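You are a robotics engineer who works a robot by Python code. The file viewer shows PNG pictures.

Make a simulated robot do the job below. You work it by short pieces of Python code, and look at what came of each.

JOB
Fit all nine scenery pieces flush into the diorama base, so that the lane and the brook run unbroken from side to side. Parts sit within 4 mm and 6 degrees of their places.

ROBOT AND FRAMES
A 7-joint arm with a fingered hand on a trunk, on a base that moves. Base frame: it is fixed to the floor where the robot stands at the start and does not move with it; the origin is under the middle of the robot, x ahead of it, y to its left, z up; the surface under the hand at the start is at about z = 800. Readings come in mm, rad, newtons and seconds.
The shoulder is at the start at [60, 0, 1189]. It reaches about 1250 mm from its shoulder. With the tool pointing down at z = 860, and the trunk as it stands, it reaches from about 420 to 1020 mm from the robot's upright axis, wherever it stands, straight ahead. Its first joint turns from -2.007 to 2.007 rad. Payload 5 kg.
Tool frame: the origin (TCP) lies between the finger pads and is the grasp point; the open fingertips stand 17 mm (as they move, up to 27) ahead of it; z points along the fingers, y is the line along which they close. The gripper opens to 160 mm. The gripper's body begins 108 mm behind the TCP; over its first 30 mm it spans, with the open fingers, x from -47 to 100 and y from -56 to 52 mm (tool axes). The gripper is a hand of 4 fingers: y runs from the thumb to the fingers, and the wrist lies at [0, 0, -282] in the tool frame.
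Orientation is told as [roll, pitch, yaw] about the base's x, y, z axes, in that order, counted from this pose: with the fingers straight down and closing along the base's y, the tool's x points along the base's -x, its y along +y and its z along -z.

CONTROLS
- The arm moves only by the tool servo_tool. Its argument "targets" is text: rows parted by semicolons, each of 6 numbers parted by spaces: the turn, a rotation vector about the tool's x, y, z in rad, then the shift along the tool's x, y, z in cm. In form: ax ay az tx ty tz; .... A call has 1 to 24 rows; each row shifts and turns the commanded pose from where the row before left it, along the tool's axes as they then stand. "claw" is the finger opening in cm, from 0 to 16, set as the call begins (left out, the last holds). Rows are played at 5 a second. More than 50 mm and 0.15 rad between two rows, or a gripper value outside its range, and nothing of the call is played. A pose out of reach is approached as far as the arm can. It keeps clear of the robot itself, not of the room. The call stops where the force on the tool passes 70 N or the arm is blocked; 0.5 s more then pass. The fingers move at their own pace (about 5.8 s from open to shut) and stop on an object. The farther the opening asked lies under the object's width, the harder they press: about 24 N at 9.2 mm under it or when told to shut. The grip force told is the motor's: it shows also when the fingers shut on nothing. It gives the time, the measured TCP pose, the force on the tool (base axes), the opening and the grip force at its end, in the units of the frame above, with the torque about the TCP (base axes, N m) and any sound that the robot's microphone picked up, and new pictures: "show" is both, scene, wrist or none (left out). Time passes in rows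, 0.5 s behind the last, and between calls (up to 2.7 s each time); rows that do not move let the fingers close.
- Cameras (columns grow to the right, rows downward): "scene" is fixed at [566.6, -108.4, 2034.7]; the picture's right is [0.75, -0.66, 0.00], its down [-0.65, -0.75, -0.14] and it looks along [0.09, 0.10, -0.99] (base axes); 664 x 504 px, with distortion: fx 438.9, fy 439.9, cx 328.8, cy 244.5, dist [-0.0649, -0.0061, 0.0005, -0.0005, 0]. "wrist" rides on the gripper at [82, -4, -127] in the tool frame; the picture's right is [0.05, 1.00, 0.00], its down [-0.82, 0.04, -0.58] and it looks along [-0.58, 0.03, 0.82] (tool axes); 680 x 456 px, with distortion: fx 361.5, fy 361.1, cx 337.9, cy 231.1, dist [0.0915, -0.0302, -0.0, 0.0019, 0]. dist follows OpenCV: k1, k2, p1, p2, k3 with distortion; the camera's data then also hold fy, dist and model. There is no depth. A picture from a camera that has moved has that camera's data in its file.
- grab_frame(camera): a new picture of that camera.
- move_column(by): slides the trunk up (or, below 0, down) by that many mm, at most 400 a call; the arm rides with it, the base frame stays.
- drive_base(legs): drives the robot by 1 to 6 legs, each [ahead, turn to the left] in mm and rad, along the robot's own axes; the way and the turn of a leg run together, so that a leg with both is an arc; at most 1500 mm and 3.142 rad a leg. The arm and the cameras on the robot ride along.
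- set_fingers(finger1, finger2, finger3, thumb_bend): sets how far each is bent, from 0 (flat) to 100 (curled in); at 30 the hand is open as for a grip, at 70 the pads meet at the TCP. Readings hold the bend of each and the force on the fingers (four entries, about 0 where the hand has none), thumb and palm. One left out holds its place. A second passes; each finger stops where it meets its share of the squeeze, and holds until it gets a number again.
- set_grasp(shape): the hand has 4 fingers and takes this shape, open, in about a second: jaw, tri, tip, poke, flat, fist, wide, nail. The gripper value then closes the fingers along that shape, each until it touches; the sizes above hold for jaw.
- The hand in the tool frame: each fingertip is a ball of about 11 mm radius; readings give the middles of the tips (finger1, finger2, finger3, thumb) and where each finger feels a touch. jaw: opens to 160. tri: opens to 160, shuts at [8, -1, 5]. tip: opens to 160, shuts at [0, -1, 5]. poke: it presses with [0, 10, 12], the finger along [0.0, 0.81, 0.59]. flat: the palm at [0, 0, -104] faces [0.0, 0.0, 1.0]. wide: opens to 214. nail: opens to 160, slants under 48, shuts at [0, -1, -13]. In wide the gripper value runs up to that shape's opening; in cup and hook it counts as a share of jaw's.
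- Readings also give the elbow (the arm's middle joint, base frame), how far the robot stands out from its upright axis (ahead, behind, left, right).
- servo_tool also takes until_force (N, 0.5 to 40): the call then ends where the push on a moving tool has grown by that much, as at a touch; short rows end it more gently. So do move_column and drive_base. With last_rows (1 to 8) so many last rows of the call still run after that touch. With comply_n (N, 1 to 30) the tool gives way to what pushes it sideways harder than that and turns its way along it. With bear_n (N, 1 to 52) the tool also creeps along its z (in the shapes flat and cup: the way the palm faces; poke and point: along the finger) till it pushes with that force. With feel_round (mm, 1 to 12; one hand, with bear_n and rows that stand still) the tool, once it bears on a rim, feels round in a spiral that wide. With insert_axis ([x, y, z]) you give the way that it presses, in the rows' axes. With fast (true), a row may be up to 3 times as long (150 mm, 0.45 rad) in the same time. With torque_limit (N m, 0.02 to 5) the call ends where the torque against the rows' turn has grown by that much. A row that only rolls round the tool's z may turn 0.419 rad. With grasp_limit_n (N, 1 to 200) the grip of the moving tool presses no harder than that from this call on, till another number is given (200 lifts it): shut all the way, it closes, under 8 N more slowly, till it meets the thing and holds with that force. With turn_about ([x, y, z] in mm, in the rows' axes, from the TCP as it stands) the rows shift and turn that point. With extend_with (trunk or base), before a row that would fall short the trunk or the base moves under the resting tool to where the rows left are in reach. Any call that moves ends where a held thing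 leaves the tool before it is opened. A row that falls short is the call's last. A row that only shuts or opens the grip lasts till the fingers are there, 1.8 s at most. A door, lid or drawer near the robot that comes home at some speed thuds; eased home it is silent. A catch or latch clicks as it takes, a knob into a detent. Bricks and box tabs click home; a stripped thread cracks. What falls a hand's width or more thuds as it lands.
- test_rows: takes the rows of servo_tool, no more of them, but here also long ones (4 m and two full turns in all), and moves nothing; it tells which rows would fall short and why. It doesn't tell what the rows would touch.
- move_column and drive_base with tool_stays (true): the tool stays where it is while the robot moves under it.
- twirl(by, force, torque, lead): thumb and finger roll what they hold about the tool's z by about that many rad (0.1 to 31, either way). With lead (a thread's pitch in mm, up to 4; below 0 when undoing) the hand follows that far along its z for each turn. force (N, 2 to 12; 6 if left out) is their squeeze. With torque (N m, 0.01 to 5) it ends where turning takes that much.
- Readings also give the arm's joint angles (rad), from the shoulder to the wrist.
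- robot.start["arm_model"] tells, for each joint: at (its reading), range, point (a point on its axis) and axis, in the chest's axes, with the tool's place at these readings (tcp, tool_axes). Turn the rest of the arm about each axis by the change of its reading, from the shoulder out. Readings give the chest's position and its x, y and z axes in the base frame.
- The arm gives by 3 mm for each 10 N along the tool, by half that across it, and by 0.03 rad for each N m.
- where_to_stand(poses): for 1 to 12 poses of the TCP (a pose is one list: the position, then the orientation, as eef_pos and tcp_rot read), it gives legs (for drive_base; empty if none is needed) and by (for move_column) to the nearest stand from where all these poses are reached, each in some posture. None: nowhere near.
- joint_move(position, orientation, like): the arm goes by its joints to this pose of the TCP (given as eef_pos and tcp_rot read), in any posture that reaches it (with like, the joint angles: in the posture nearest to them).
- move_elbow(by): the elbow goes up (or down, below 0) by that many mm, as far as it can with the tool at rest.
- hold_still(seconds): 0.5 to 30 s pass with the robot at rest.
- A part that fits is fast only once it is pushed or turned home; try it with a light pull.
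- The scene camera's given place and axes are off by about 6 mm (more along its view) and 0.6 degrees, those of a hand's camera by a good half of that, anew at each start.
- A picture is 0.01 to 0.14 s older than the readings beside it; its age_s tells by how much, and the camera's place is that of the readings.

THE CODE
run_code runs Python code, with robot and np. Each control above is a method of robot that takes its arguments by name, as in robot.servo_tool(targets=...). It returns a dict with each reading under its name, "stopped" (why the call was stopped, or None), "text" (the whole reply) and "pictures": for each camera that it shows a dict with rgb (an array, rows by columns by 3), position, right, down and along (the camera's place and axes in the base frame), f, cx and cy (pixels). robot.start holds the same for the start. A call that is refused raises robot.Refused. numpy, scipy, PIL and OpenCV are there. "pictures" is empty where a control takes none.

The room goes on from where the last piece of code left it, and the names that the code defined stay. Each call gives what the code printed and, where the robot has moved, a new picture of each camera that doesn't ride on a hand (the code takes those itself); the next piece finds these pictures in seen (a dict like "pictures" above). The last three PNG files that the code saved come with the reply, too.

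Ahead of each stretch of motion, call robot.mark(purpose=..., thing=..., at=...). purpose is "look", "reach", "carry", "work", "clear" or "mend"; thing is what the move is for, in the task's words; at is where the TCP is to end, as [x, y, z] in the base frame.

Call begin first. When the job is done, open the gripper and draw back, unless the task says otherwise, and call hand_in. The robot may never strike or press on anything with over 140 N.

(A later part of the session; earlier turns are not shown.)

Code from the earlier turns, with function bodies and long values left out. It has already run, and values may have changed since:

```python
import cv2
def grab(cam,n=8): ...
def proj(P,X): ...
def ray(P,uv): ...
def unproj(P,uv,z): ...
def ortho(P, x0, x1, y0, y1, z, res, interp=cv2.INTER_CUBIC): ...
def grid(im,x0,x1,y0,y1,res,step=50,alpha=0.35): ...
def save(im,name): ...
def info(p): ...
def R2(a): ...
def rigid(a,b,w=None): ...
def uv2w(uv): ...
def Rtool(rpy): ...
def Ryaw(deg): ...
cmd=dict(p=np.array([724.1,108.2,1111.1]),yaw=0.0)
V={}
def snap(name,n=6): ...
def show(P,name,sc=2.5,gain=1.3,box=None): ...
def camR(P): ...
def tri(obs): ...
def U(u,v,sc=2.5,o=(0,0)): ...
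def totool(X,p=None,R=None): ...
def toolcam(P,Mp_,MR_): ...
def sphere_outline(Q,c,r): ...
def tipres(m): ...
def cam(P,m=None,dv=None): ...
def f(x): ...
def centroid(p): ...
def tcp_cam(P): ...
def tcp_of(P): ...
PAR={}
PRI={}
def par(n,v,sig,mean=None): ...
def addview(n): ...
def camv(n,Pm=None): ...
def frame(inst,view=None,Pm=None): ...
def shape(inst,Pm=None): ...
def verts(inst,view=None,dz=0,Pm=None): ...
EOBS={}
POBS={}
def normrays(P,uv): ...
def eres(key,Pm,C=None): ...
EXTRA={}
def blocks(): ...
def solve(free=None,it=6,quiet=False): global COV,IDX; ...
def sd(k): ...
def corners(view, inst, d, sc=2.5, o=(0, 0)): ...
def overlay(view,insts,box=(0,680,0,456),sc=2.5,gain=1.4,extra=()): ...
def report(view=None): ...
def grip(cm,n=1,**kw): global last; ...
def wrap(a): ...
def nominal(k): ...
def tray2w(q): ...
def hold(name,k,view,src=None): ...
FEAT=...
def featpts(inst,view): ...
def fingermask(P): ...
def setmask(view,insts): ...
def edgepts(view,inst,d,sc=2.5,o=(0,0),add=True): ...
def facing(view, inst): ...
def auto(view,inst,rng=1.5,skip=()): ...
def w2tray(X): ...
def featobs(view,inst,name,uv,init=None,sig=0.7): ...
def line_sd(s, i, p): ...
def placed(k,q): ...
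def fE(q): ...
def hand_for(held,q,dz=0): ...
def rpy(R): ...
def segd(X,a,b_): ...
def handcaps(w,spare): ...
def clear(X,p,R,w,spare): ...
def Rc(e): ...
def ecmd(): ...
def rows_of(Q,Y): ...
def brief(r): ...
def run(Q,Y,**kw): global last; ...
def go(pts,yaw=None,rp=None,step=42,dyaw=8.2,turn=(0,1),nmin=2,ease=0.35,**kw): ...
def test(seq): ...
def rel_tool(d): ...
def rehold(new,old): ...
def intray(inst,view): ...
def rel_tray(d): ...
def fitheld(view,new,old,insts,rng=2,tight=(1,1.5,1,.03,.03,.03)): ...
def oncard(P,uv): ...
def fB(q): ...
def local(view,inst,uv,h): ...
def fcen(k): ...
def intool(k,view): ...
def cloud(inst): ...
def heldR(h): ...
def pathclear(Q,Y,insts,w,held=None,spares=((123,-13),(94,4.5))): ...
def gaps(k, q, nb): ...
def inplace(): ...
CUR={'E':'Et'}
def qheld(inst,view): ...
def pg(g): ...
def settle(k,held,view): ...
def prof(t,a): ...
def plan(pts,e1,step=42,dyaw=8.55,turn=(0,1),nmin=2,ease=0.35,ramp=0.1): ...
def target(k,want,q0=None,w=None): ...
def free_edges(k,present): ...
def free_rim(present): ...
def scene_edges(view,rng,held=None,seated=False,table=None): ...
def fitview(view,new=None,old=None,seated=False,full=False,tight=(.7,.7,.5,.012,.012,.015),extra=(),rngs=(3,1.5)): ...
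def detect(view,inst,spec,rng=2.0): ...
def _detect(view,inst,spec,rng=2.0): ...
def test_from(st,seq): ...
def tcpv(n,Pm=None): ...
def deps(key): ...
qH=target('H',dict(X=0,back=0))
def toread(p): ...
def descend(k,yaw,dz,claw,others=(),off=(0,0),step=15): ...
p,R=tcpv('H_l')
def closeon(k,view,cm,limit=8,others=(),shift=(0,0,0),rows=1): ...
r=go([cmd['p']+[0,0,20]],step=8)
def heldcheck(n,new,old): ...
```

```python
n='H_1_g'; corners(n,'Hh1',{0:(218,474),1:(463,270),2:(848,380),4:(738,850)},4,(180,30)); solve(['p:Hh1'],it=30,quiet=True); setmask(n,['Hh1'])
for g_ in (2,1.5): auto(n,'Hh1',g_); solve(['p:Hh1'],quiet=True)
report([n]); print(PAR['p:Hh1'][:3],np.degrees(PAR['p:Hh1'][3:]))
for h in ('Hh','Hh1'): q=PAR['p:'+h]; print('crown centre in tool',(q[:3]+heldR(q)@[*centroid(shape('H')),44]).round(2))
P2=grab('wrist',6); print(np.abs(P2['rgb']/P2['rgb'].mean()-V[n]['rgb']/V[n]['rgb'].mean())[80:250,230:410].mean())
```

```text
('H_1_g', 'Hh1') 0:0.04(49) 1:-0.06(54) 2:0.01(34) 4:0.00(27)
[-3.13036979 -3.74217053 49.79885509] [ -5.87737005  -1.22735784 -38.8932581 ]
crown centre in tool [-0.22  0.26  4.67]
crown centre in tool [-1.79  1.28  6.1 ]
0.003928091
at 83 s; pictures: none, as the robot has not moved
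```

```python
last=robot.hold_still(seconds=2); brief(last); print([l for l in last['text'].split('\n') if l.startswith(('touch','mean','fingertips'))])
heldcheck('H_2_g','Hh2','Hh1')
for h in ('Hh1','Hh2'): q=PAR['p:'+h]; print('crown centre in tool',(q[:3]+heldR(q)@[*centroid(shape('H')),44]).round(2))
```

```text
t 85.3 stop None pos [862.8, 592.4, 876.7] rot [0.0, 0.11, 89.95] | cmd [861.5, 592.6, 879.8] [0.0, 0.0, 90.0] | F [-0.9, 0.3, -1.0] T [-0.01, 0.0, 0.0] w 27.5 ff 5.8 bend [17.0, 63.0, 27.0, 63.0] [0.1, 4.5, 0.0, 0.1, 4.1, 0.0]
['mean force: [-0.03, -0.05, -0.35]', 'fingertips: [[29.9, 104.6, 0.0], [0.6, 24.0, 6.7], [-29.9, 93.9, 4.7], [-0.6, -25.9, 4.6]]', 'touch: [-, [-1.3, 15.3, 9.4], -, [-4.6, -17.1, 2.8]]']
('H_2_g', 'Hh2') 0:0.01(49) 1:-0.01(51) 2:0.01(36) 4:-0.00(26)
[-3.3422715  -4.48852841 50.16801582] [ -6.46779156  -1.66389463 -38.66794331]
crown centre in tool [-1.79  1.28  6.1 ]
crown centre in tool [-1.66  0.98  6.54]
at 85 s; pictures: scene, b.png
```

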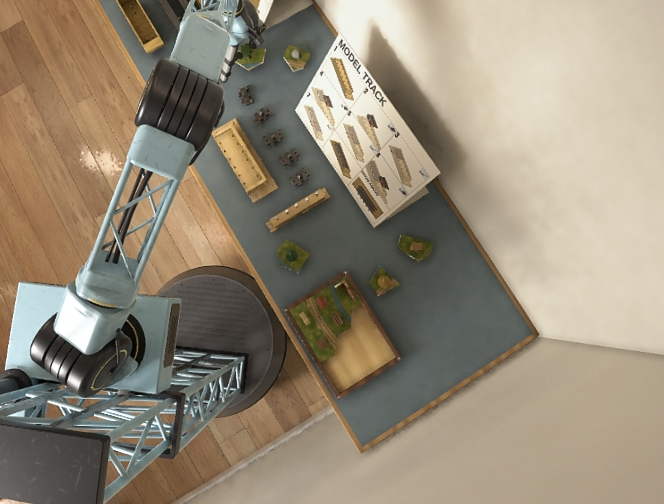

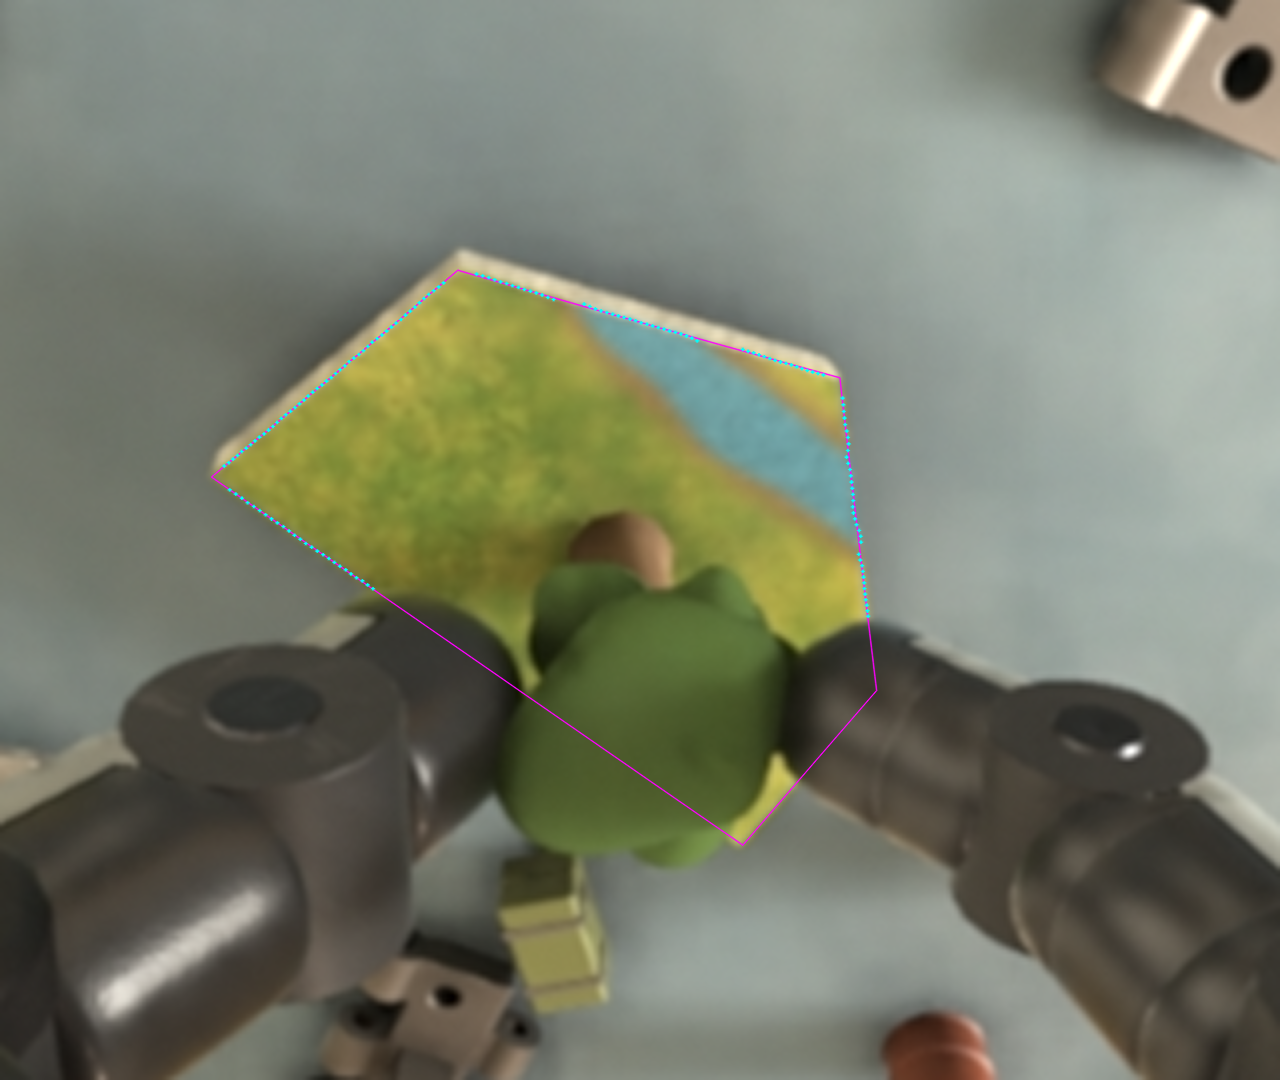

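```python
def hand_cmd(held,q,dz):
    p,R=hand_for(held,q,dz); e=rpy(R); e[2]-=np.degrees(PAR['ep'][3]); return toread(p),e
FEAT['A']=(17,17,72)
p,e=hand_cmd('Hh2',qH,0); print(p,e,{i:min(clear(cloud(i),p,Rc(e),w,sp).items(),key=lambda x:x[1]) for i in ['X','Et','Ft','Gt'] for w,sp in [(50,(94,4.5))]})
p,e=hand_cmd('Hh2',qH+[-3,-8,0],16)
Q,Y=plan([cmd['p']+[0,0,85],(790,480,975),(p[0]+12,p[1]+15,980),(p[0],p[1],935),p],e,step=49.8,turn=(0.12,0.88),ease=0.16)
assert pathclear(Q,Y,['X','Et','Bt','Ft','Gt','A','C'],28,'Hh2')>8 and len(Q)<=25
r=run(Q,Y); print(r['elbow'],r['stands out'],r['joint angles'])
P=snap('H_p'); addview('H_p'); save(overlay('H_p',['Hh2','X','Et','Ft','Gt','Bt','C','D','in','out']),'a.png')
```

```text
[ 609.68864877 -209.96614642  874.46667216] [ 6.46960574  1.6603619  29.79180158] {'X': ('f3', np.float64(31.6)), 'Et': ('f3', np.float64(17.3)), 'Ft': ('f2', np.float64(24.3)), 'Gt': ('f1', np.float64(32.1))}
rows 24 {'X': (27.9, 'tile', 21.7), 'Et': (27.4, 'f3', 24.0), 'Bt': (61.8, 'f1', 24.0), 'Ft': (24.4, 'tile', 21.7), 'Gt': (36.1, 'f1', 24.0), 'A': (53.2, 'tile', 14.9), 'C': (62.4, 'tile', 18.8)}
t 90.4 stop None pos [605.7, -216.9, 893.5] rot [6.36, 1.89, 29.97] | cmd [605.5, -217.4, 890.5] [6.47, 1.66, 29.79] | F [-0.2, 0.4, -0.7] T [0.04, 0.02, 0.02] w 27.5 ff 6.4 bend [17.0, 63.0, 27.0, 63.0] [0.1, 4.5, 0.0, 0.0, 4.2, 0.1]
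[372.6, -140.2, 1544.0] [310.0, 310.0, 350.0, 666.0] [1.686, 0.696, 0.332, 1.963, -0.33, 0.653, -2.473]
at 90 s; pictures: scene, a.png
```

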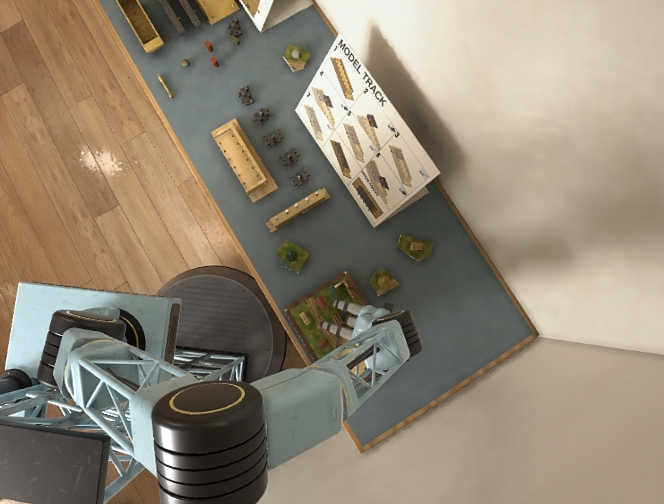

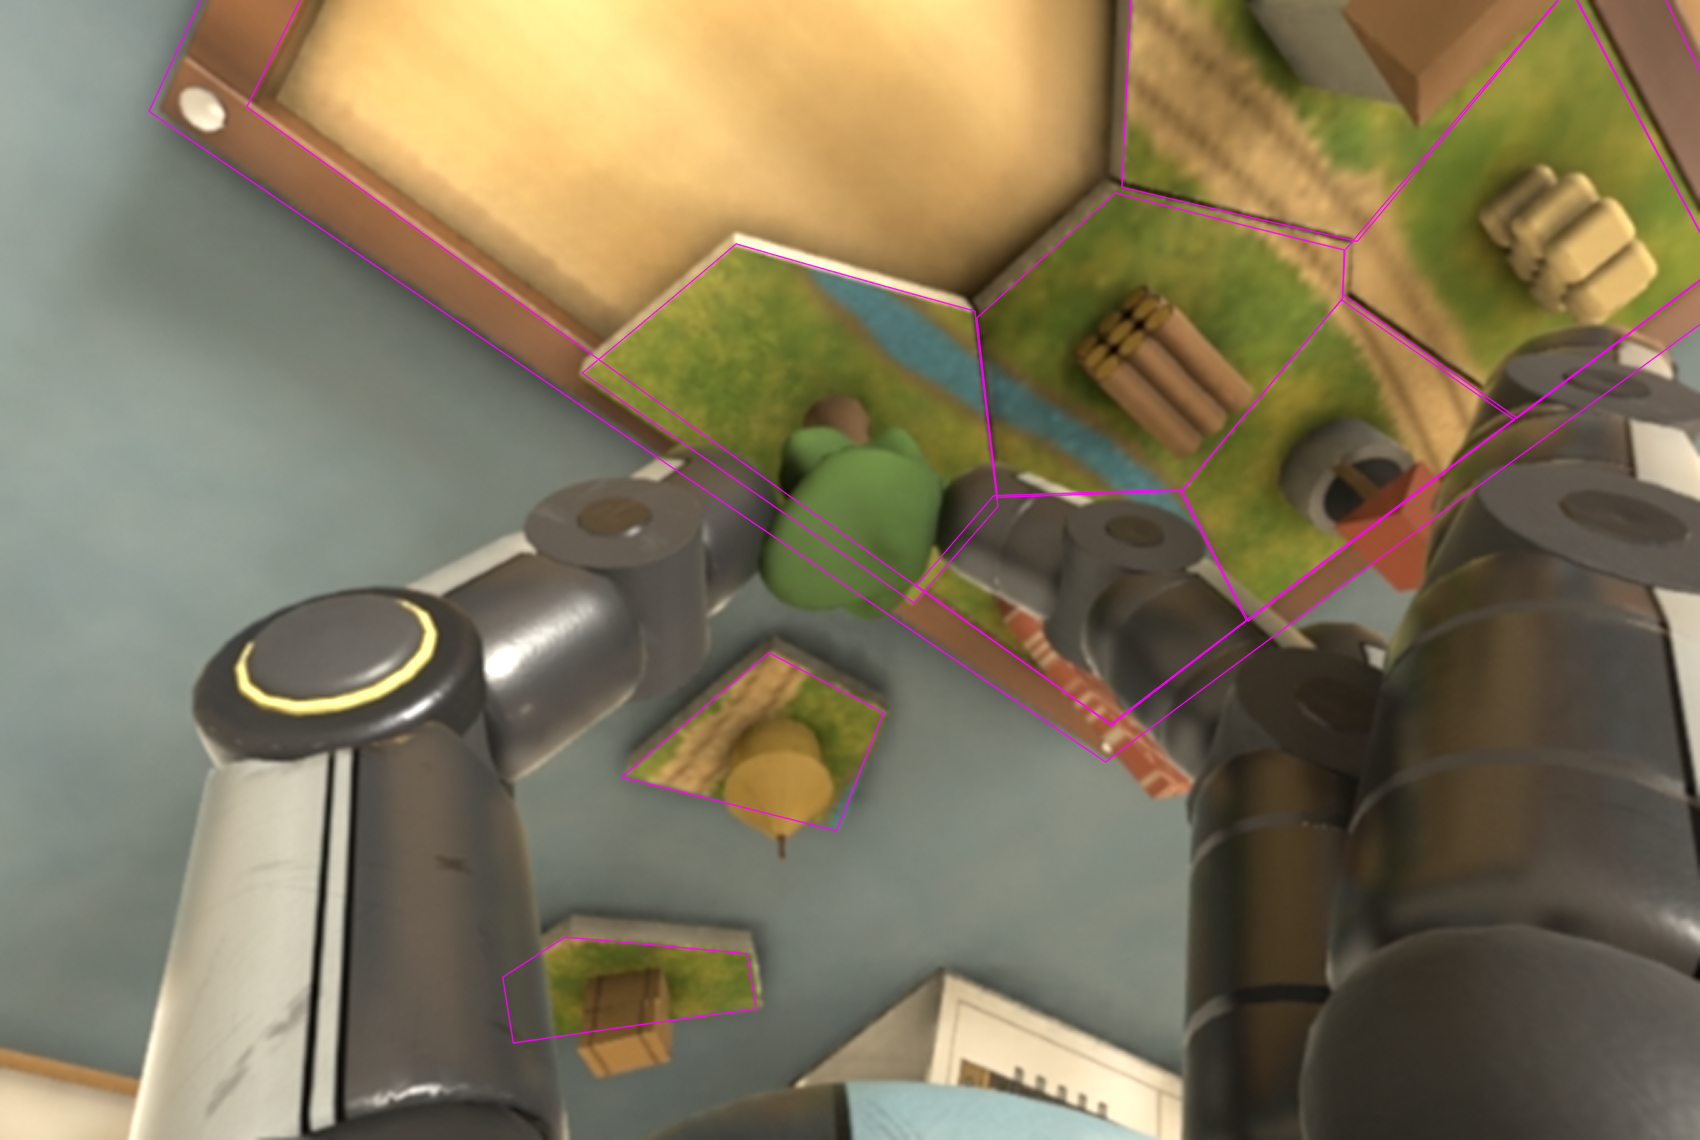

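```python
def blocks():
    B=[(['mount'],lambda Pm:tipres(Pm['mount'])/0.8,0)]
    for key in EOBS: B.append((deps(key),lambda Pm,key=key:eres(key,Pm),EOBS[key]['w']))
    for (view,pt),uv in POBS.items(): B.append((['mount','v:'+view,'x:'+pt,'ep'],lambda Pm,view=view,pt=pt,uv=uv:(proj(camv(view,Pm),Pm['x:'+pt])-uv)/0.5,0))
    return B+[(d,f_,0) for d,f_ in EXTRA.values()]
POBS[('H_p','screwTR')]=np.array(U(202,108)); corners('H_p','C',{2:(774,654),3:(888,711),0:(839,828),1:(626,776)}); corners('H_p','Gt',{1:(1124,188)}); solve(['v:H_p','ep','p:H','p:I'],it=20,quiet=True)
ins=fitview('H_p','Hh3','Hh2',tight=(1,1,1,.03,.03,.03),extra=['ep','p:H','p:I'],full=True,rngs=(2.5,2,1.5)); print(PAR['ep'],PAR['dim'])
for k in CUR: print(k,pg(gaps(k,PAR['p:'+CUR[k]],inplace())))
qH=target('H',dict(X=-0.4,back=-0.3))
save(overlay('H_p',ins),'a.png')
```

```text
cost 501.3 mount [ 3.5694 -1.3996 -4.7792  0.0063 -0.0045  0.002 ] zt [810.1] th [8.4] zb [823.9]
('H_p', 'C') 0:-0.05(21) 1:-0.06(32) 2:-0.11(6) 3:-0.31(22)
('H_p', 'Gt') 1:-0.15(37)
('H_p', 'Ft') 5:-0.07(45)
('H_p', 'out') 0:0.24(173) 1:0.46(31) 3:0.10(31)
('H_p', 'in') 0:0.53(71) 1:-0.58(32)
('H_p', 'A') 0:-0.55(7)
('H_p', 'D') 0:0.13(19) 3:0.33(42) 4:-1.46(5)
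('H_p', 'Hh3') 2:0.00(38) 4:-0.03(28)
(array([ -25.62818654, -141.88256428,   18.60645184]), array([-0.43588565,  0.1143668 ,  0.45223237])) {'F': [4.88, 4.46], 'X': [7.68, 7.44], 'back': [1.82, 0.98]}
tcp-cmd in tray axes [0.22 0.98 2.64] [-0.18  0.33  0.15]
[-0.58224183 -0.07976925  0.46150336  0.00105915] [260.19171247 179.49937872  11.74875871]
E {'X': [0.33, 0.41], 'F': [0.16, -0.0], 'B': [1.06, 0.69], 'left': [0.28, -0.09]}
B {'front': [0.44, 0.35], 'left': [0.4, 0.23], 'E': [0.69, 1.06], 'F': [-0.05, 0.19], 'G': [-0.89, -0.12]}
F {'G': [1.17, 2.0], 'B': [0.2, -0.07], 'E': [-0.0, 0.16], 'X': [-0.42, -0.5]}
G {'F': [2.03, 1.18], 'front': [-0.02, -1.1], 'B': [-0.1, -0.86]}
H target [ -23.92 -133.57] -0.04 {'F': [1.11, 1.09], 'X': [-0.42, -0.38], 'back': [-0.29, -0.31]}
at 90 s; pictures: a.png
```

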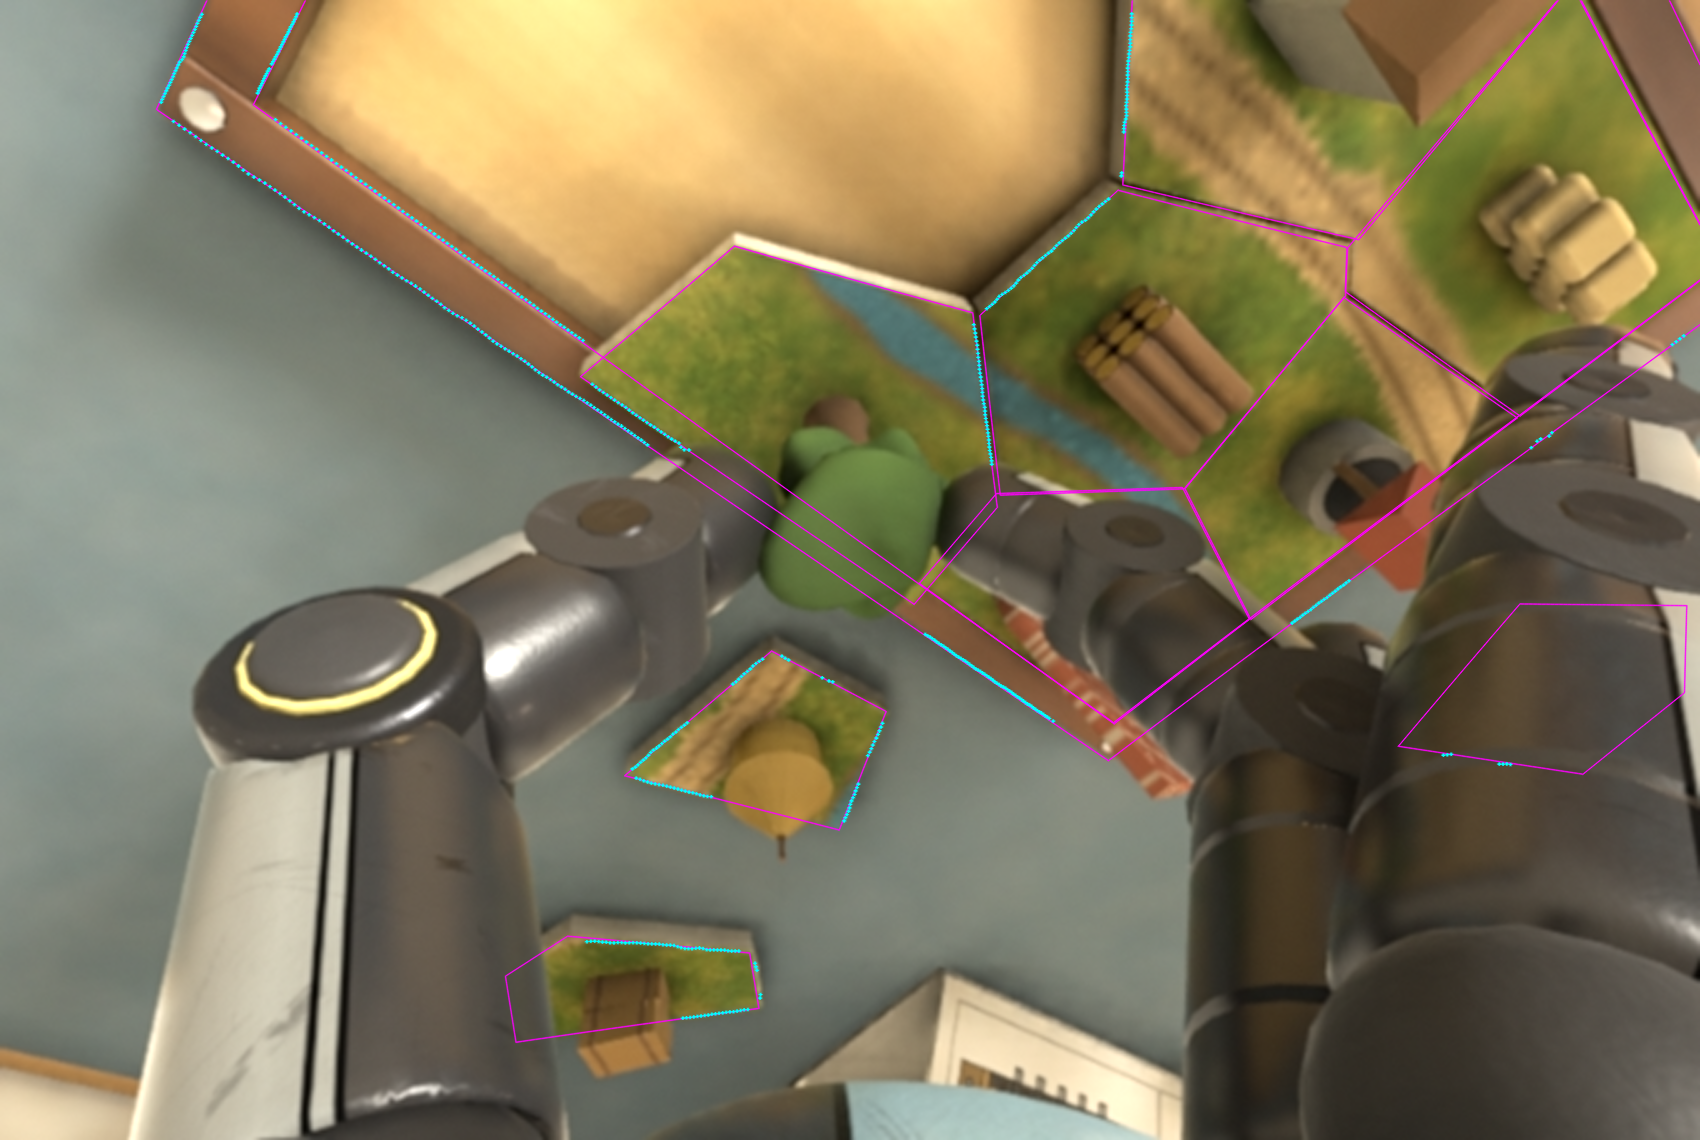

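```python
EOBS.pop(('H_p','A'))
r=go([rel_tray([-1.2,0,-6]),rel_tray([-1.1,0.3,-13]),rel_tray([-0.6,1.8,-15.5]),rel_tray([1.9,8.8,-15.8]),rel_tray([2.1,9.7,-16.9])],cmd['yaw']-0.45,step=4,ease=0.2)
P=snap('H_d'); ins=fitview('H_d','Hh4','Hh3',tight=(1,1,1,.03,.03,.03)); EOBS.pop(('H_d','A'),None)
show(P,'b.png',5,1.5,(200,560,50,290))
```

```text
t 92.4 stop None pos [608.6, -208.4, 874.8] rot [6.36, 1.95, 29.34] | cmd [609.1, -208.1, 873.6] [6.47, 1.66, 29.34] | F [-0.6, -3.0, 1.3] T [-0.01, -0.02, 0.04] w 27.9 ff 6.8 bend [17.0, 64.0, 27.0, 63.0] [0.0, 4.7, 0.0, 0.0, 5.3, 0.0]
('H_d', 'Ft') 5:0.02(49)
('H_d', 'Gt') 1:-0.17(34)
('H_d', 'out') 0:0.01(198) 1:0.44(12) 3:-0.52(10)
('H_d', 'in') 0:0.58(88) 1:-0.62(17)
('H_d', 'A') 0:0.21(5)
('H_d', 'C') 0:-0.14(23) 1:-0.18(49) 3:-0.17(22)
('H_d', 'D') 0:0.15(21) 3:0.26(39) 4:-0.88(9)
('H_d', 'Hh4') 2:-0.01(35) 4:-0.03(26)
(array([ -24.59490895, -132.32048185,    0.87138714]), array([-0.27435332,  0.04018164,  0.37881672])) {'F': [-0.05, -0.41], 'X': [-1.72, -1.91], 'back': [0.73, 0.01]}
tcp-cmd in tray axes [-0.82  0.31  1.37] [-0.08  0.38  0.05]
at 92 s; pictures: scene, b.png
```

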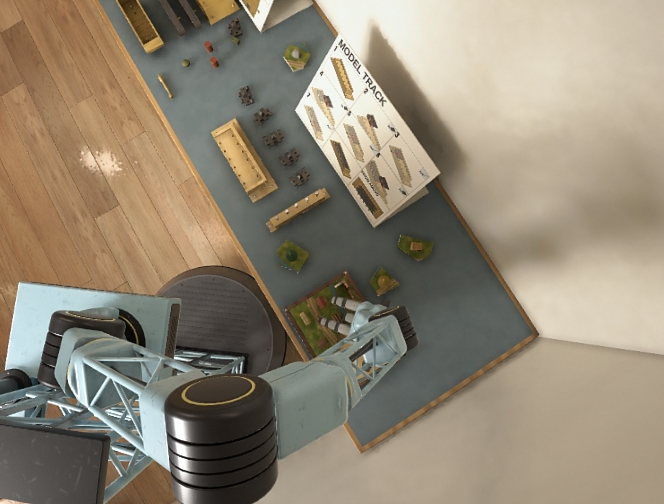

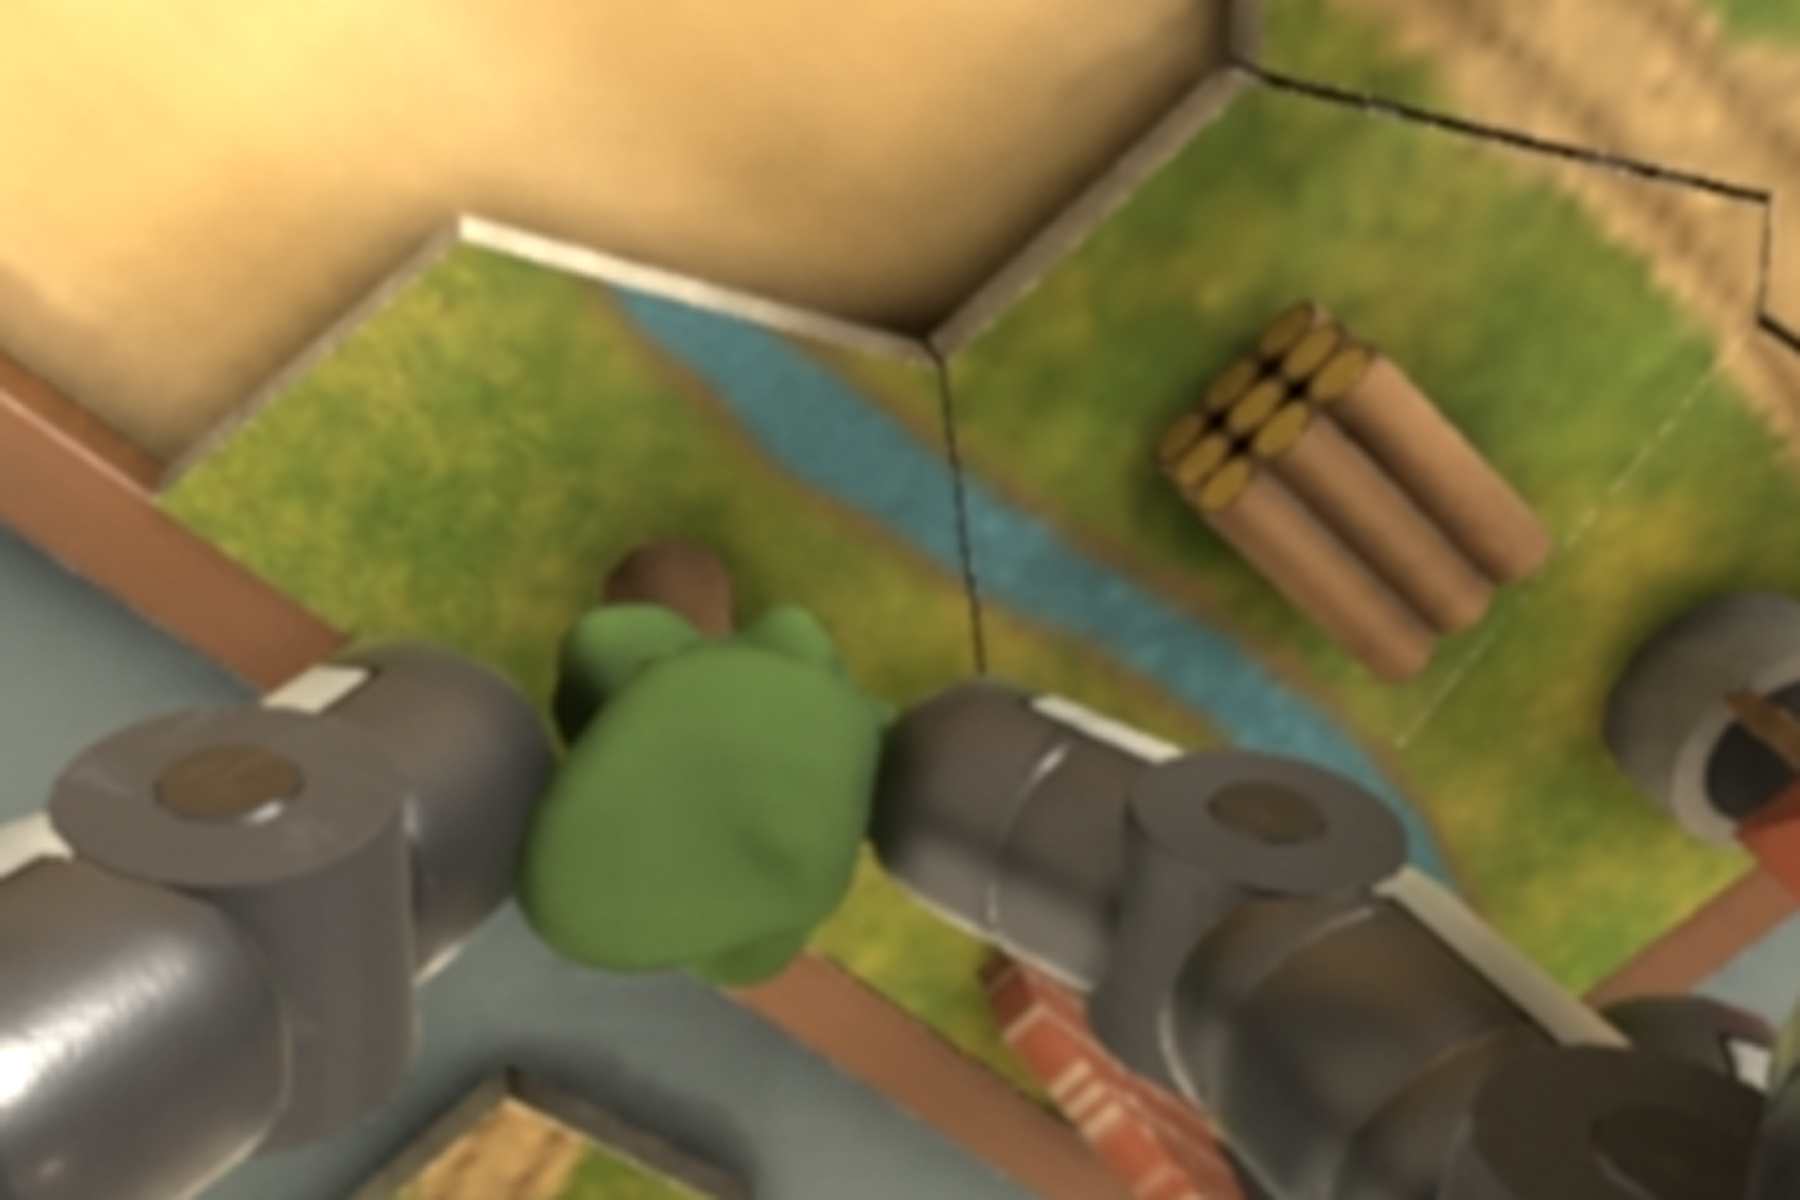

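```python
robot.mark(purpose='clear',thing='scenery piece with the leafy tree',at=[612,-212,935])
p=rel_tray([0.3,-0.3,-0.5]); r=run(np.array([cmd['p'],p,p,p]),np.array([ecmd()]*4),claw=5.0)
P=snap('H_r'); addview('H_r'); settle('H','Hh4','H_d'); ONTABLE=list('CD'); ins=fitview('H_r',extra=['p:Ht'])
show(P,'b.png',5,1.5,(200,560,50,290))
c=np.r_[fcen('A'),PAR['zt']]; ims=[]
for v in ['B_p','F_d','G_u']:
    uv=proj(camv(v),c+[0,0,30]); x,y=np.int32(uv); y=min(y,456-55); bx=(x-35,x+35,y-55,y+55); im=overlay(v,[],bx,9,1.7)
    for h in range(0,80,10):
        q=(proj(camv(v),c+[0,0,h])-[bx[0],bx[2]]+.5)*9; cv2.circle(im,tuple(np.int32(q)),3,(255,255,0),-1); cv2.putText(im,str(h),tuple(np.int32(q)+[6,4]),0,.45,(255,255,0),1)
    ims.append(im)
save(np.hstack(ims),'a.png')
```

```text
t 94.4 stop None pos [609.4, -207.0, 872.9] rot [6.42, 1.89, 29.45] | cmd [609.3, -208.5, 873.1] [6.47, 1.66, 29.34] | F [-0.5, 0.2, -0.6] T [-0.02, -0.01, 0.02] w 50.6 ff 0.0 bend [2.0, 57.0, 2.0, 57.0] [0.1, 0.0, 0.1, 0.0, 0.0, 0.0]
('H_r', 'Ft') 5:-0.05(52)
('H_r', 'Gt') 1:-0.10(36)
('H_r', 'out') 0:-0.16(202) 1:0.75(12) 3:-0.23(57)
('H_r', 'in') 0:0.30(89) 1:-0.23(13)
('H_r', 'C') 0:-0.22(22) 1:-0.18(49) 3:-0.17(21)
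('H_r', 'D') 0:0.21(22) 3:0.24(41) 4:-0.96(4)
tcp-cmd in tray axes [-0.08  1.45 -0.  ] [-0.11  0.34  0.06]
at 94 s; pictures: scene, b.png, a.png
```

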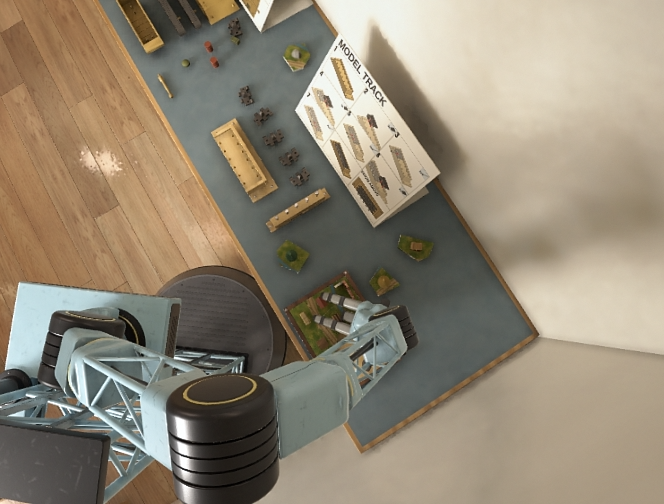

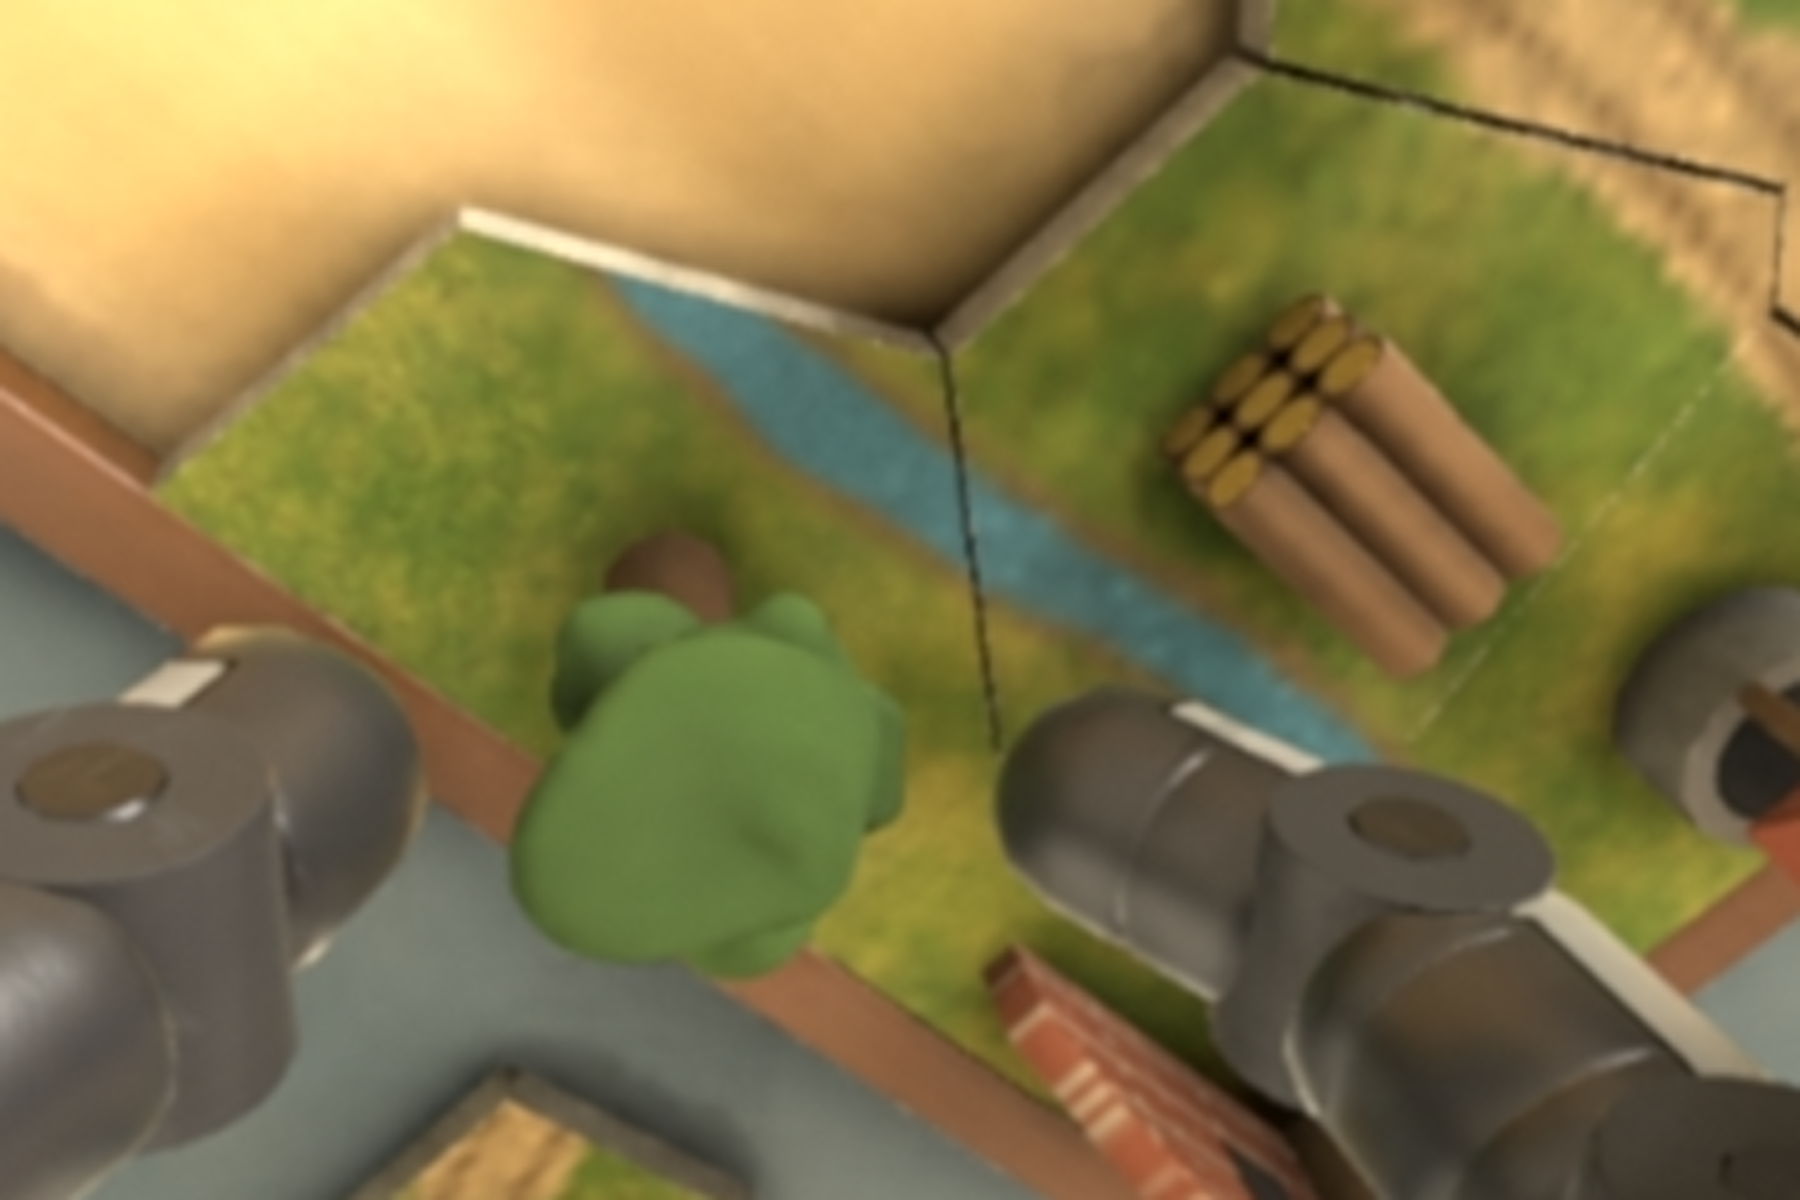

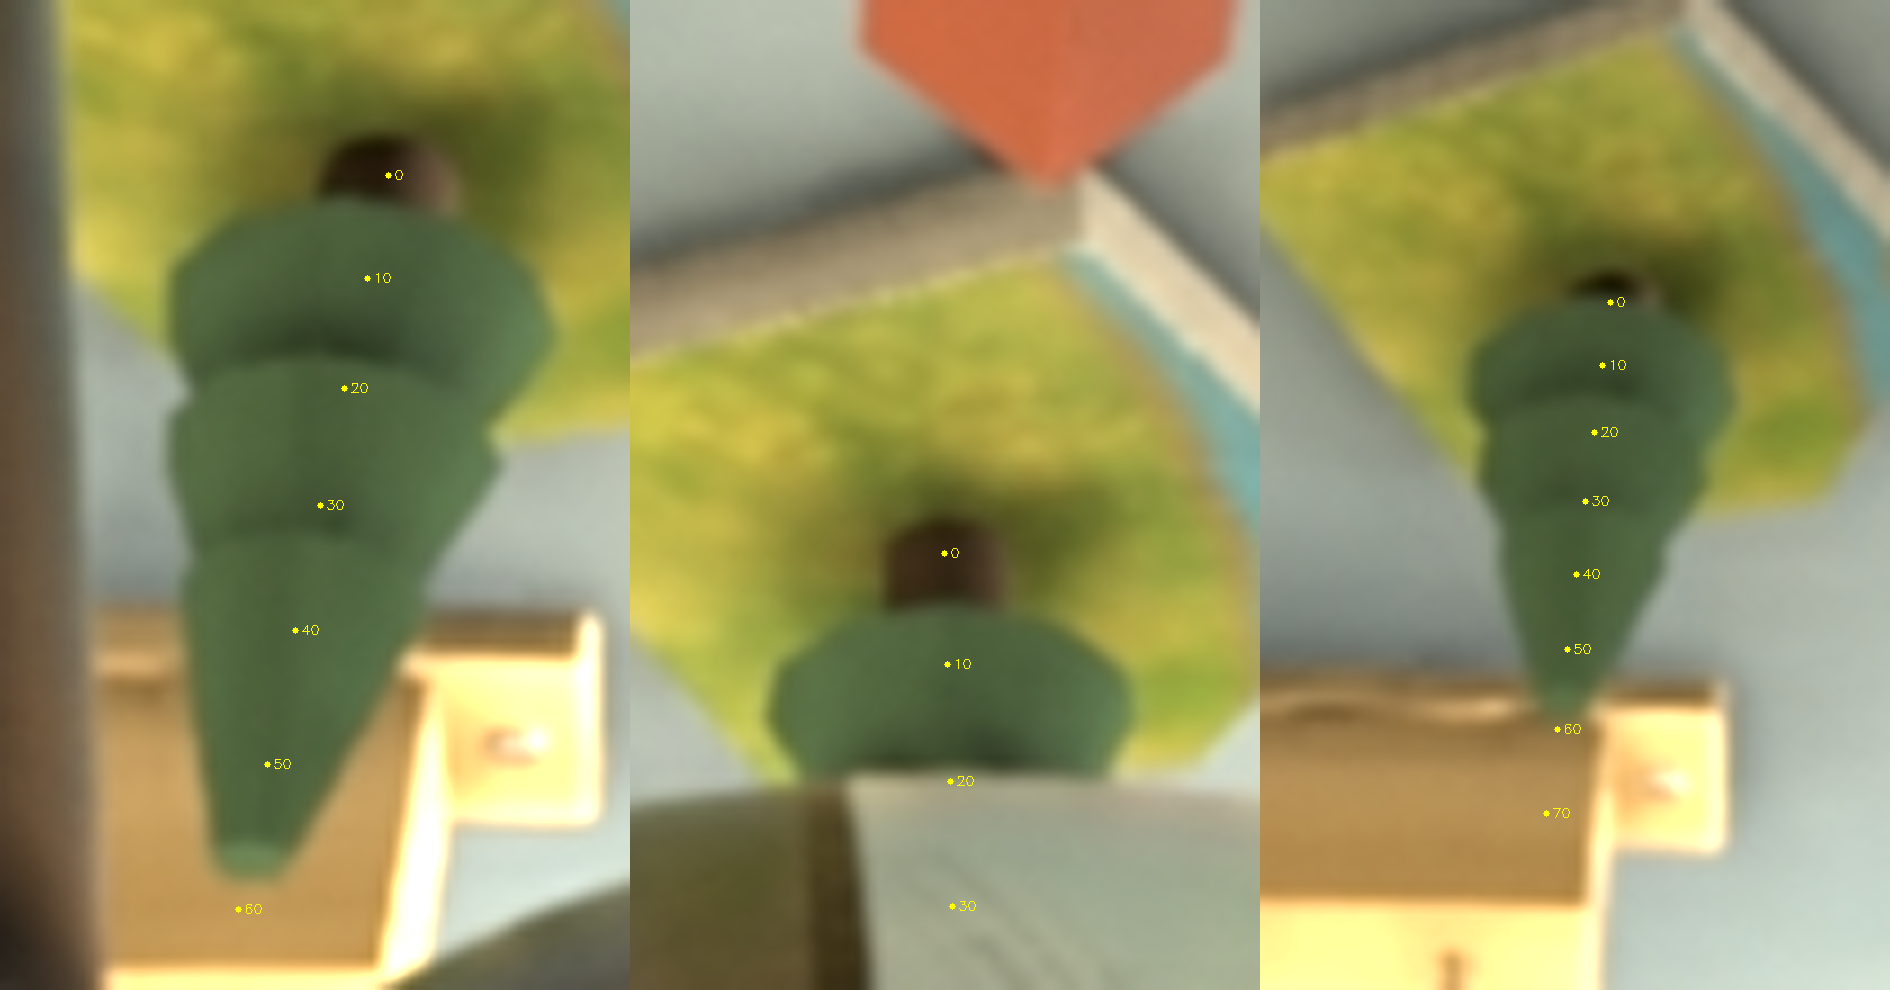

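```python
FEAT['A']=(16,16,57); c=toread([*fcen('A'),905])
Q,Y=plan([rel_tool([0,0,-58]),(c[0]+4,c[1]-40,935),c],[0,0,57],step=34,turn=(0.22,0.92),ease=0.25)
assert pathclear(Q,Y,['X','Et','Ft','Gt','A'],50,spares=((123,-13),))>8
robot.mark(purpose='reach',thing='scenery piece with the fir',at=[float(c[0]),float(c[1]),839])
r=run(Q,Y); print(r['elbow'],r['joint angles'])
P=snap('A_h'); addview('A_h'); setmask('A_h',['A'])
for g_ in (3.5,2): auto('A_h','A',g_); solve(['v:A_h','s:A'],quiet=True)
save(overlay('A_h',['A','in','out']),'a.png')
```

```text
rows 12 {'X': (34.5, 'th', 6.3), 'Et': (20.3, 'f3', 0.0), 'Ft': (22.7, 'f2', 0.0), 'Gt': (52.0, 'f1', 0.0), 'A': (33.9, 'f2', 12.0)}
t 97.1 stop None pos [583.5, 62.4, 905.6] rot [0.23, 0.23, 56.72] | cmd [580.0, 59.7, 904.5] [0.0, 0.0, 57.0] | F [0.9, 0.5, 0.3] T [-0.02, 0.01, -0.02] w 50.6 ff 0.2 bend [2.0, 57.0, 2.0, 57.0] [0.0, 0.0, 0.1, 0.0, 0.0, 0.0]
[399.6, 18.0, 1609.9] [1.243, 0.494, 0.358, 2.384, -0.532, 0.337, -2.22]
at 97 s; pictures: scene, a.png
```

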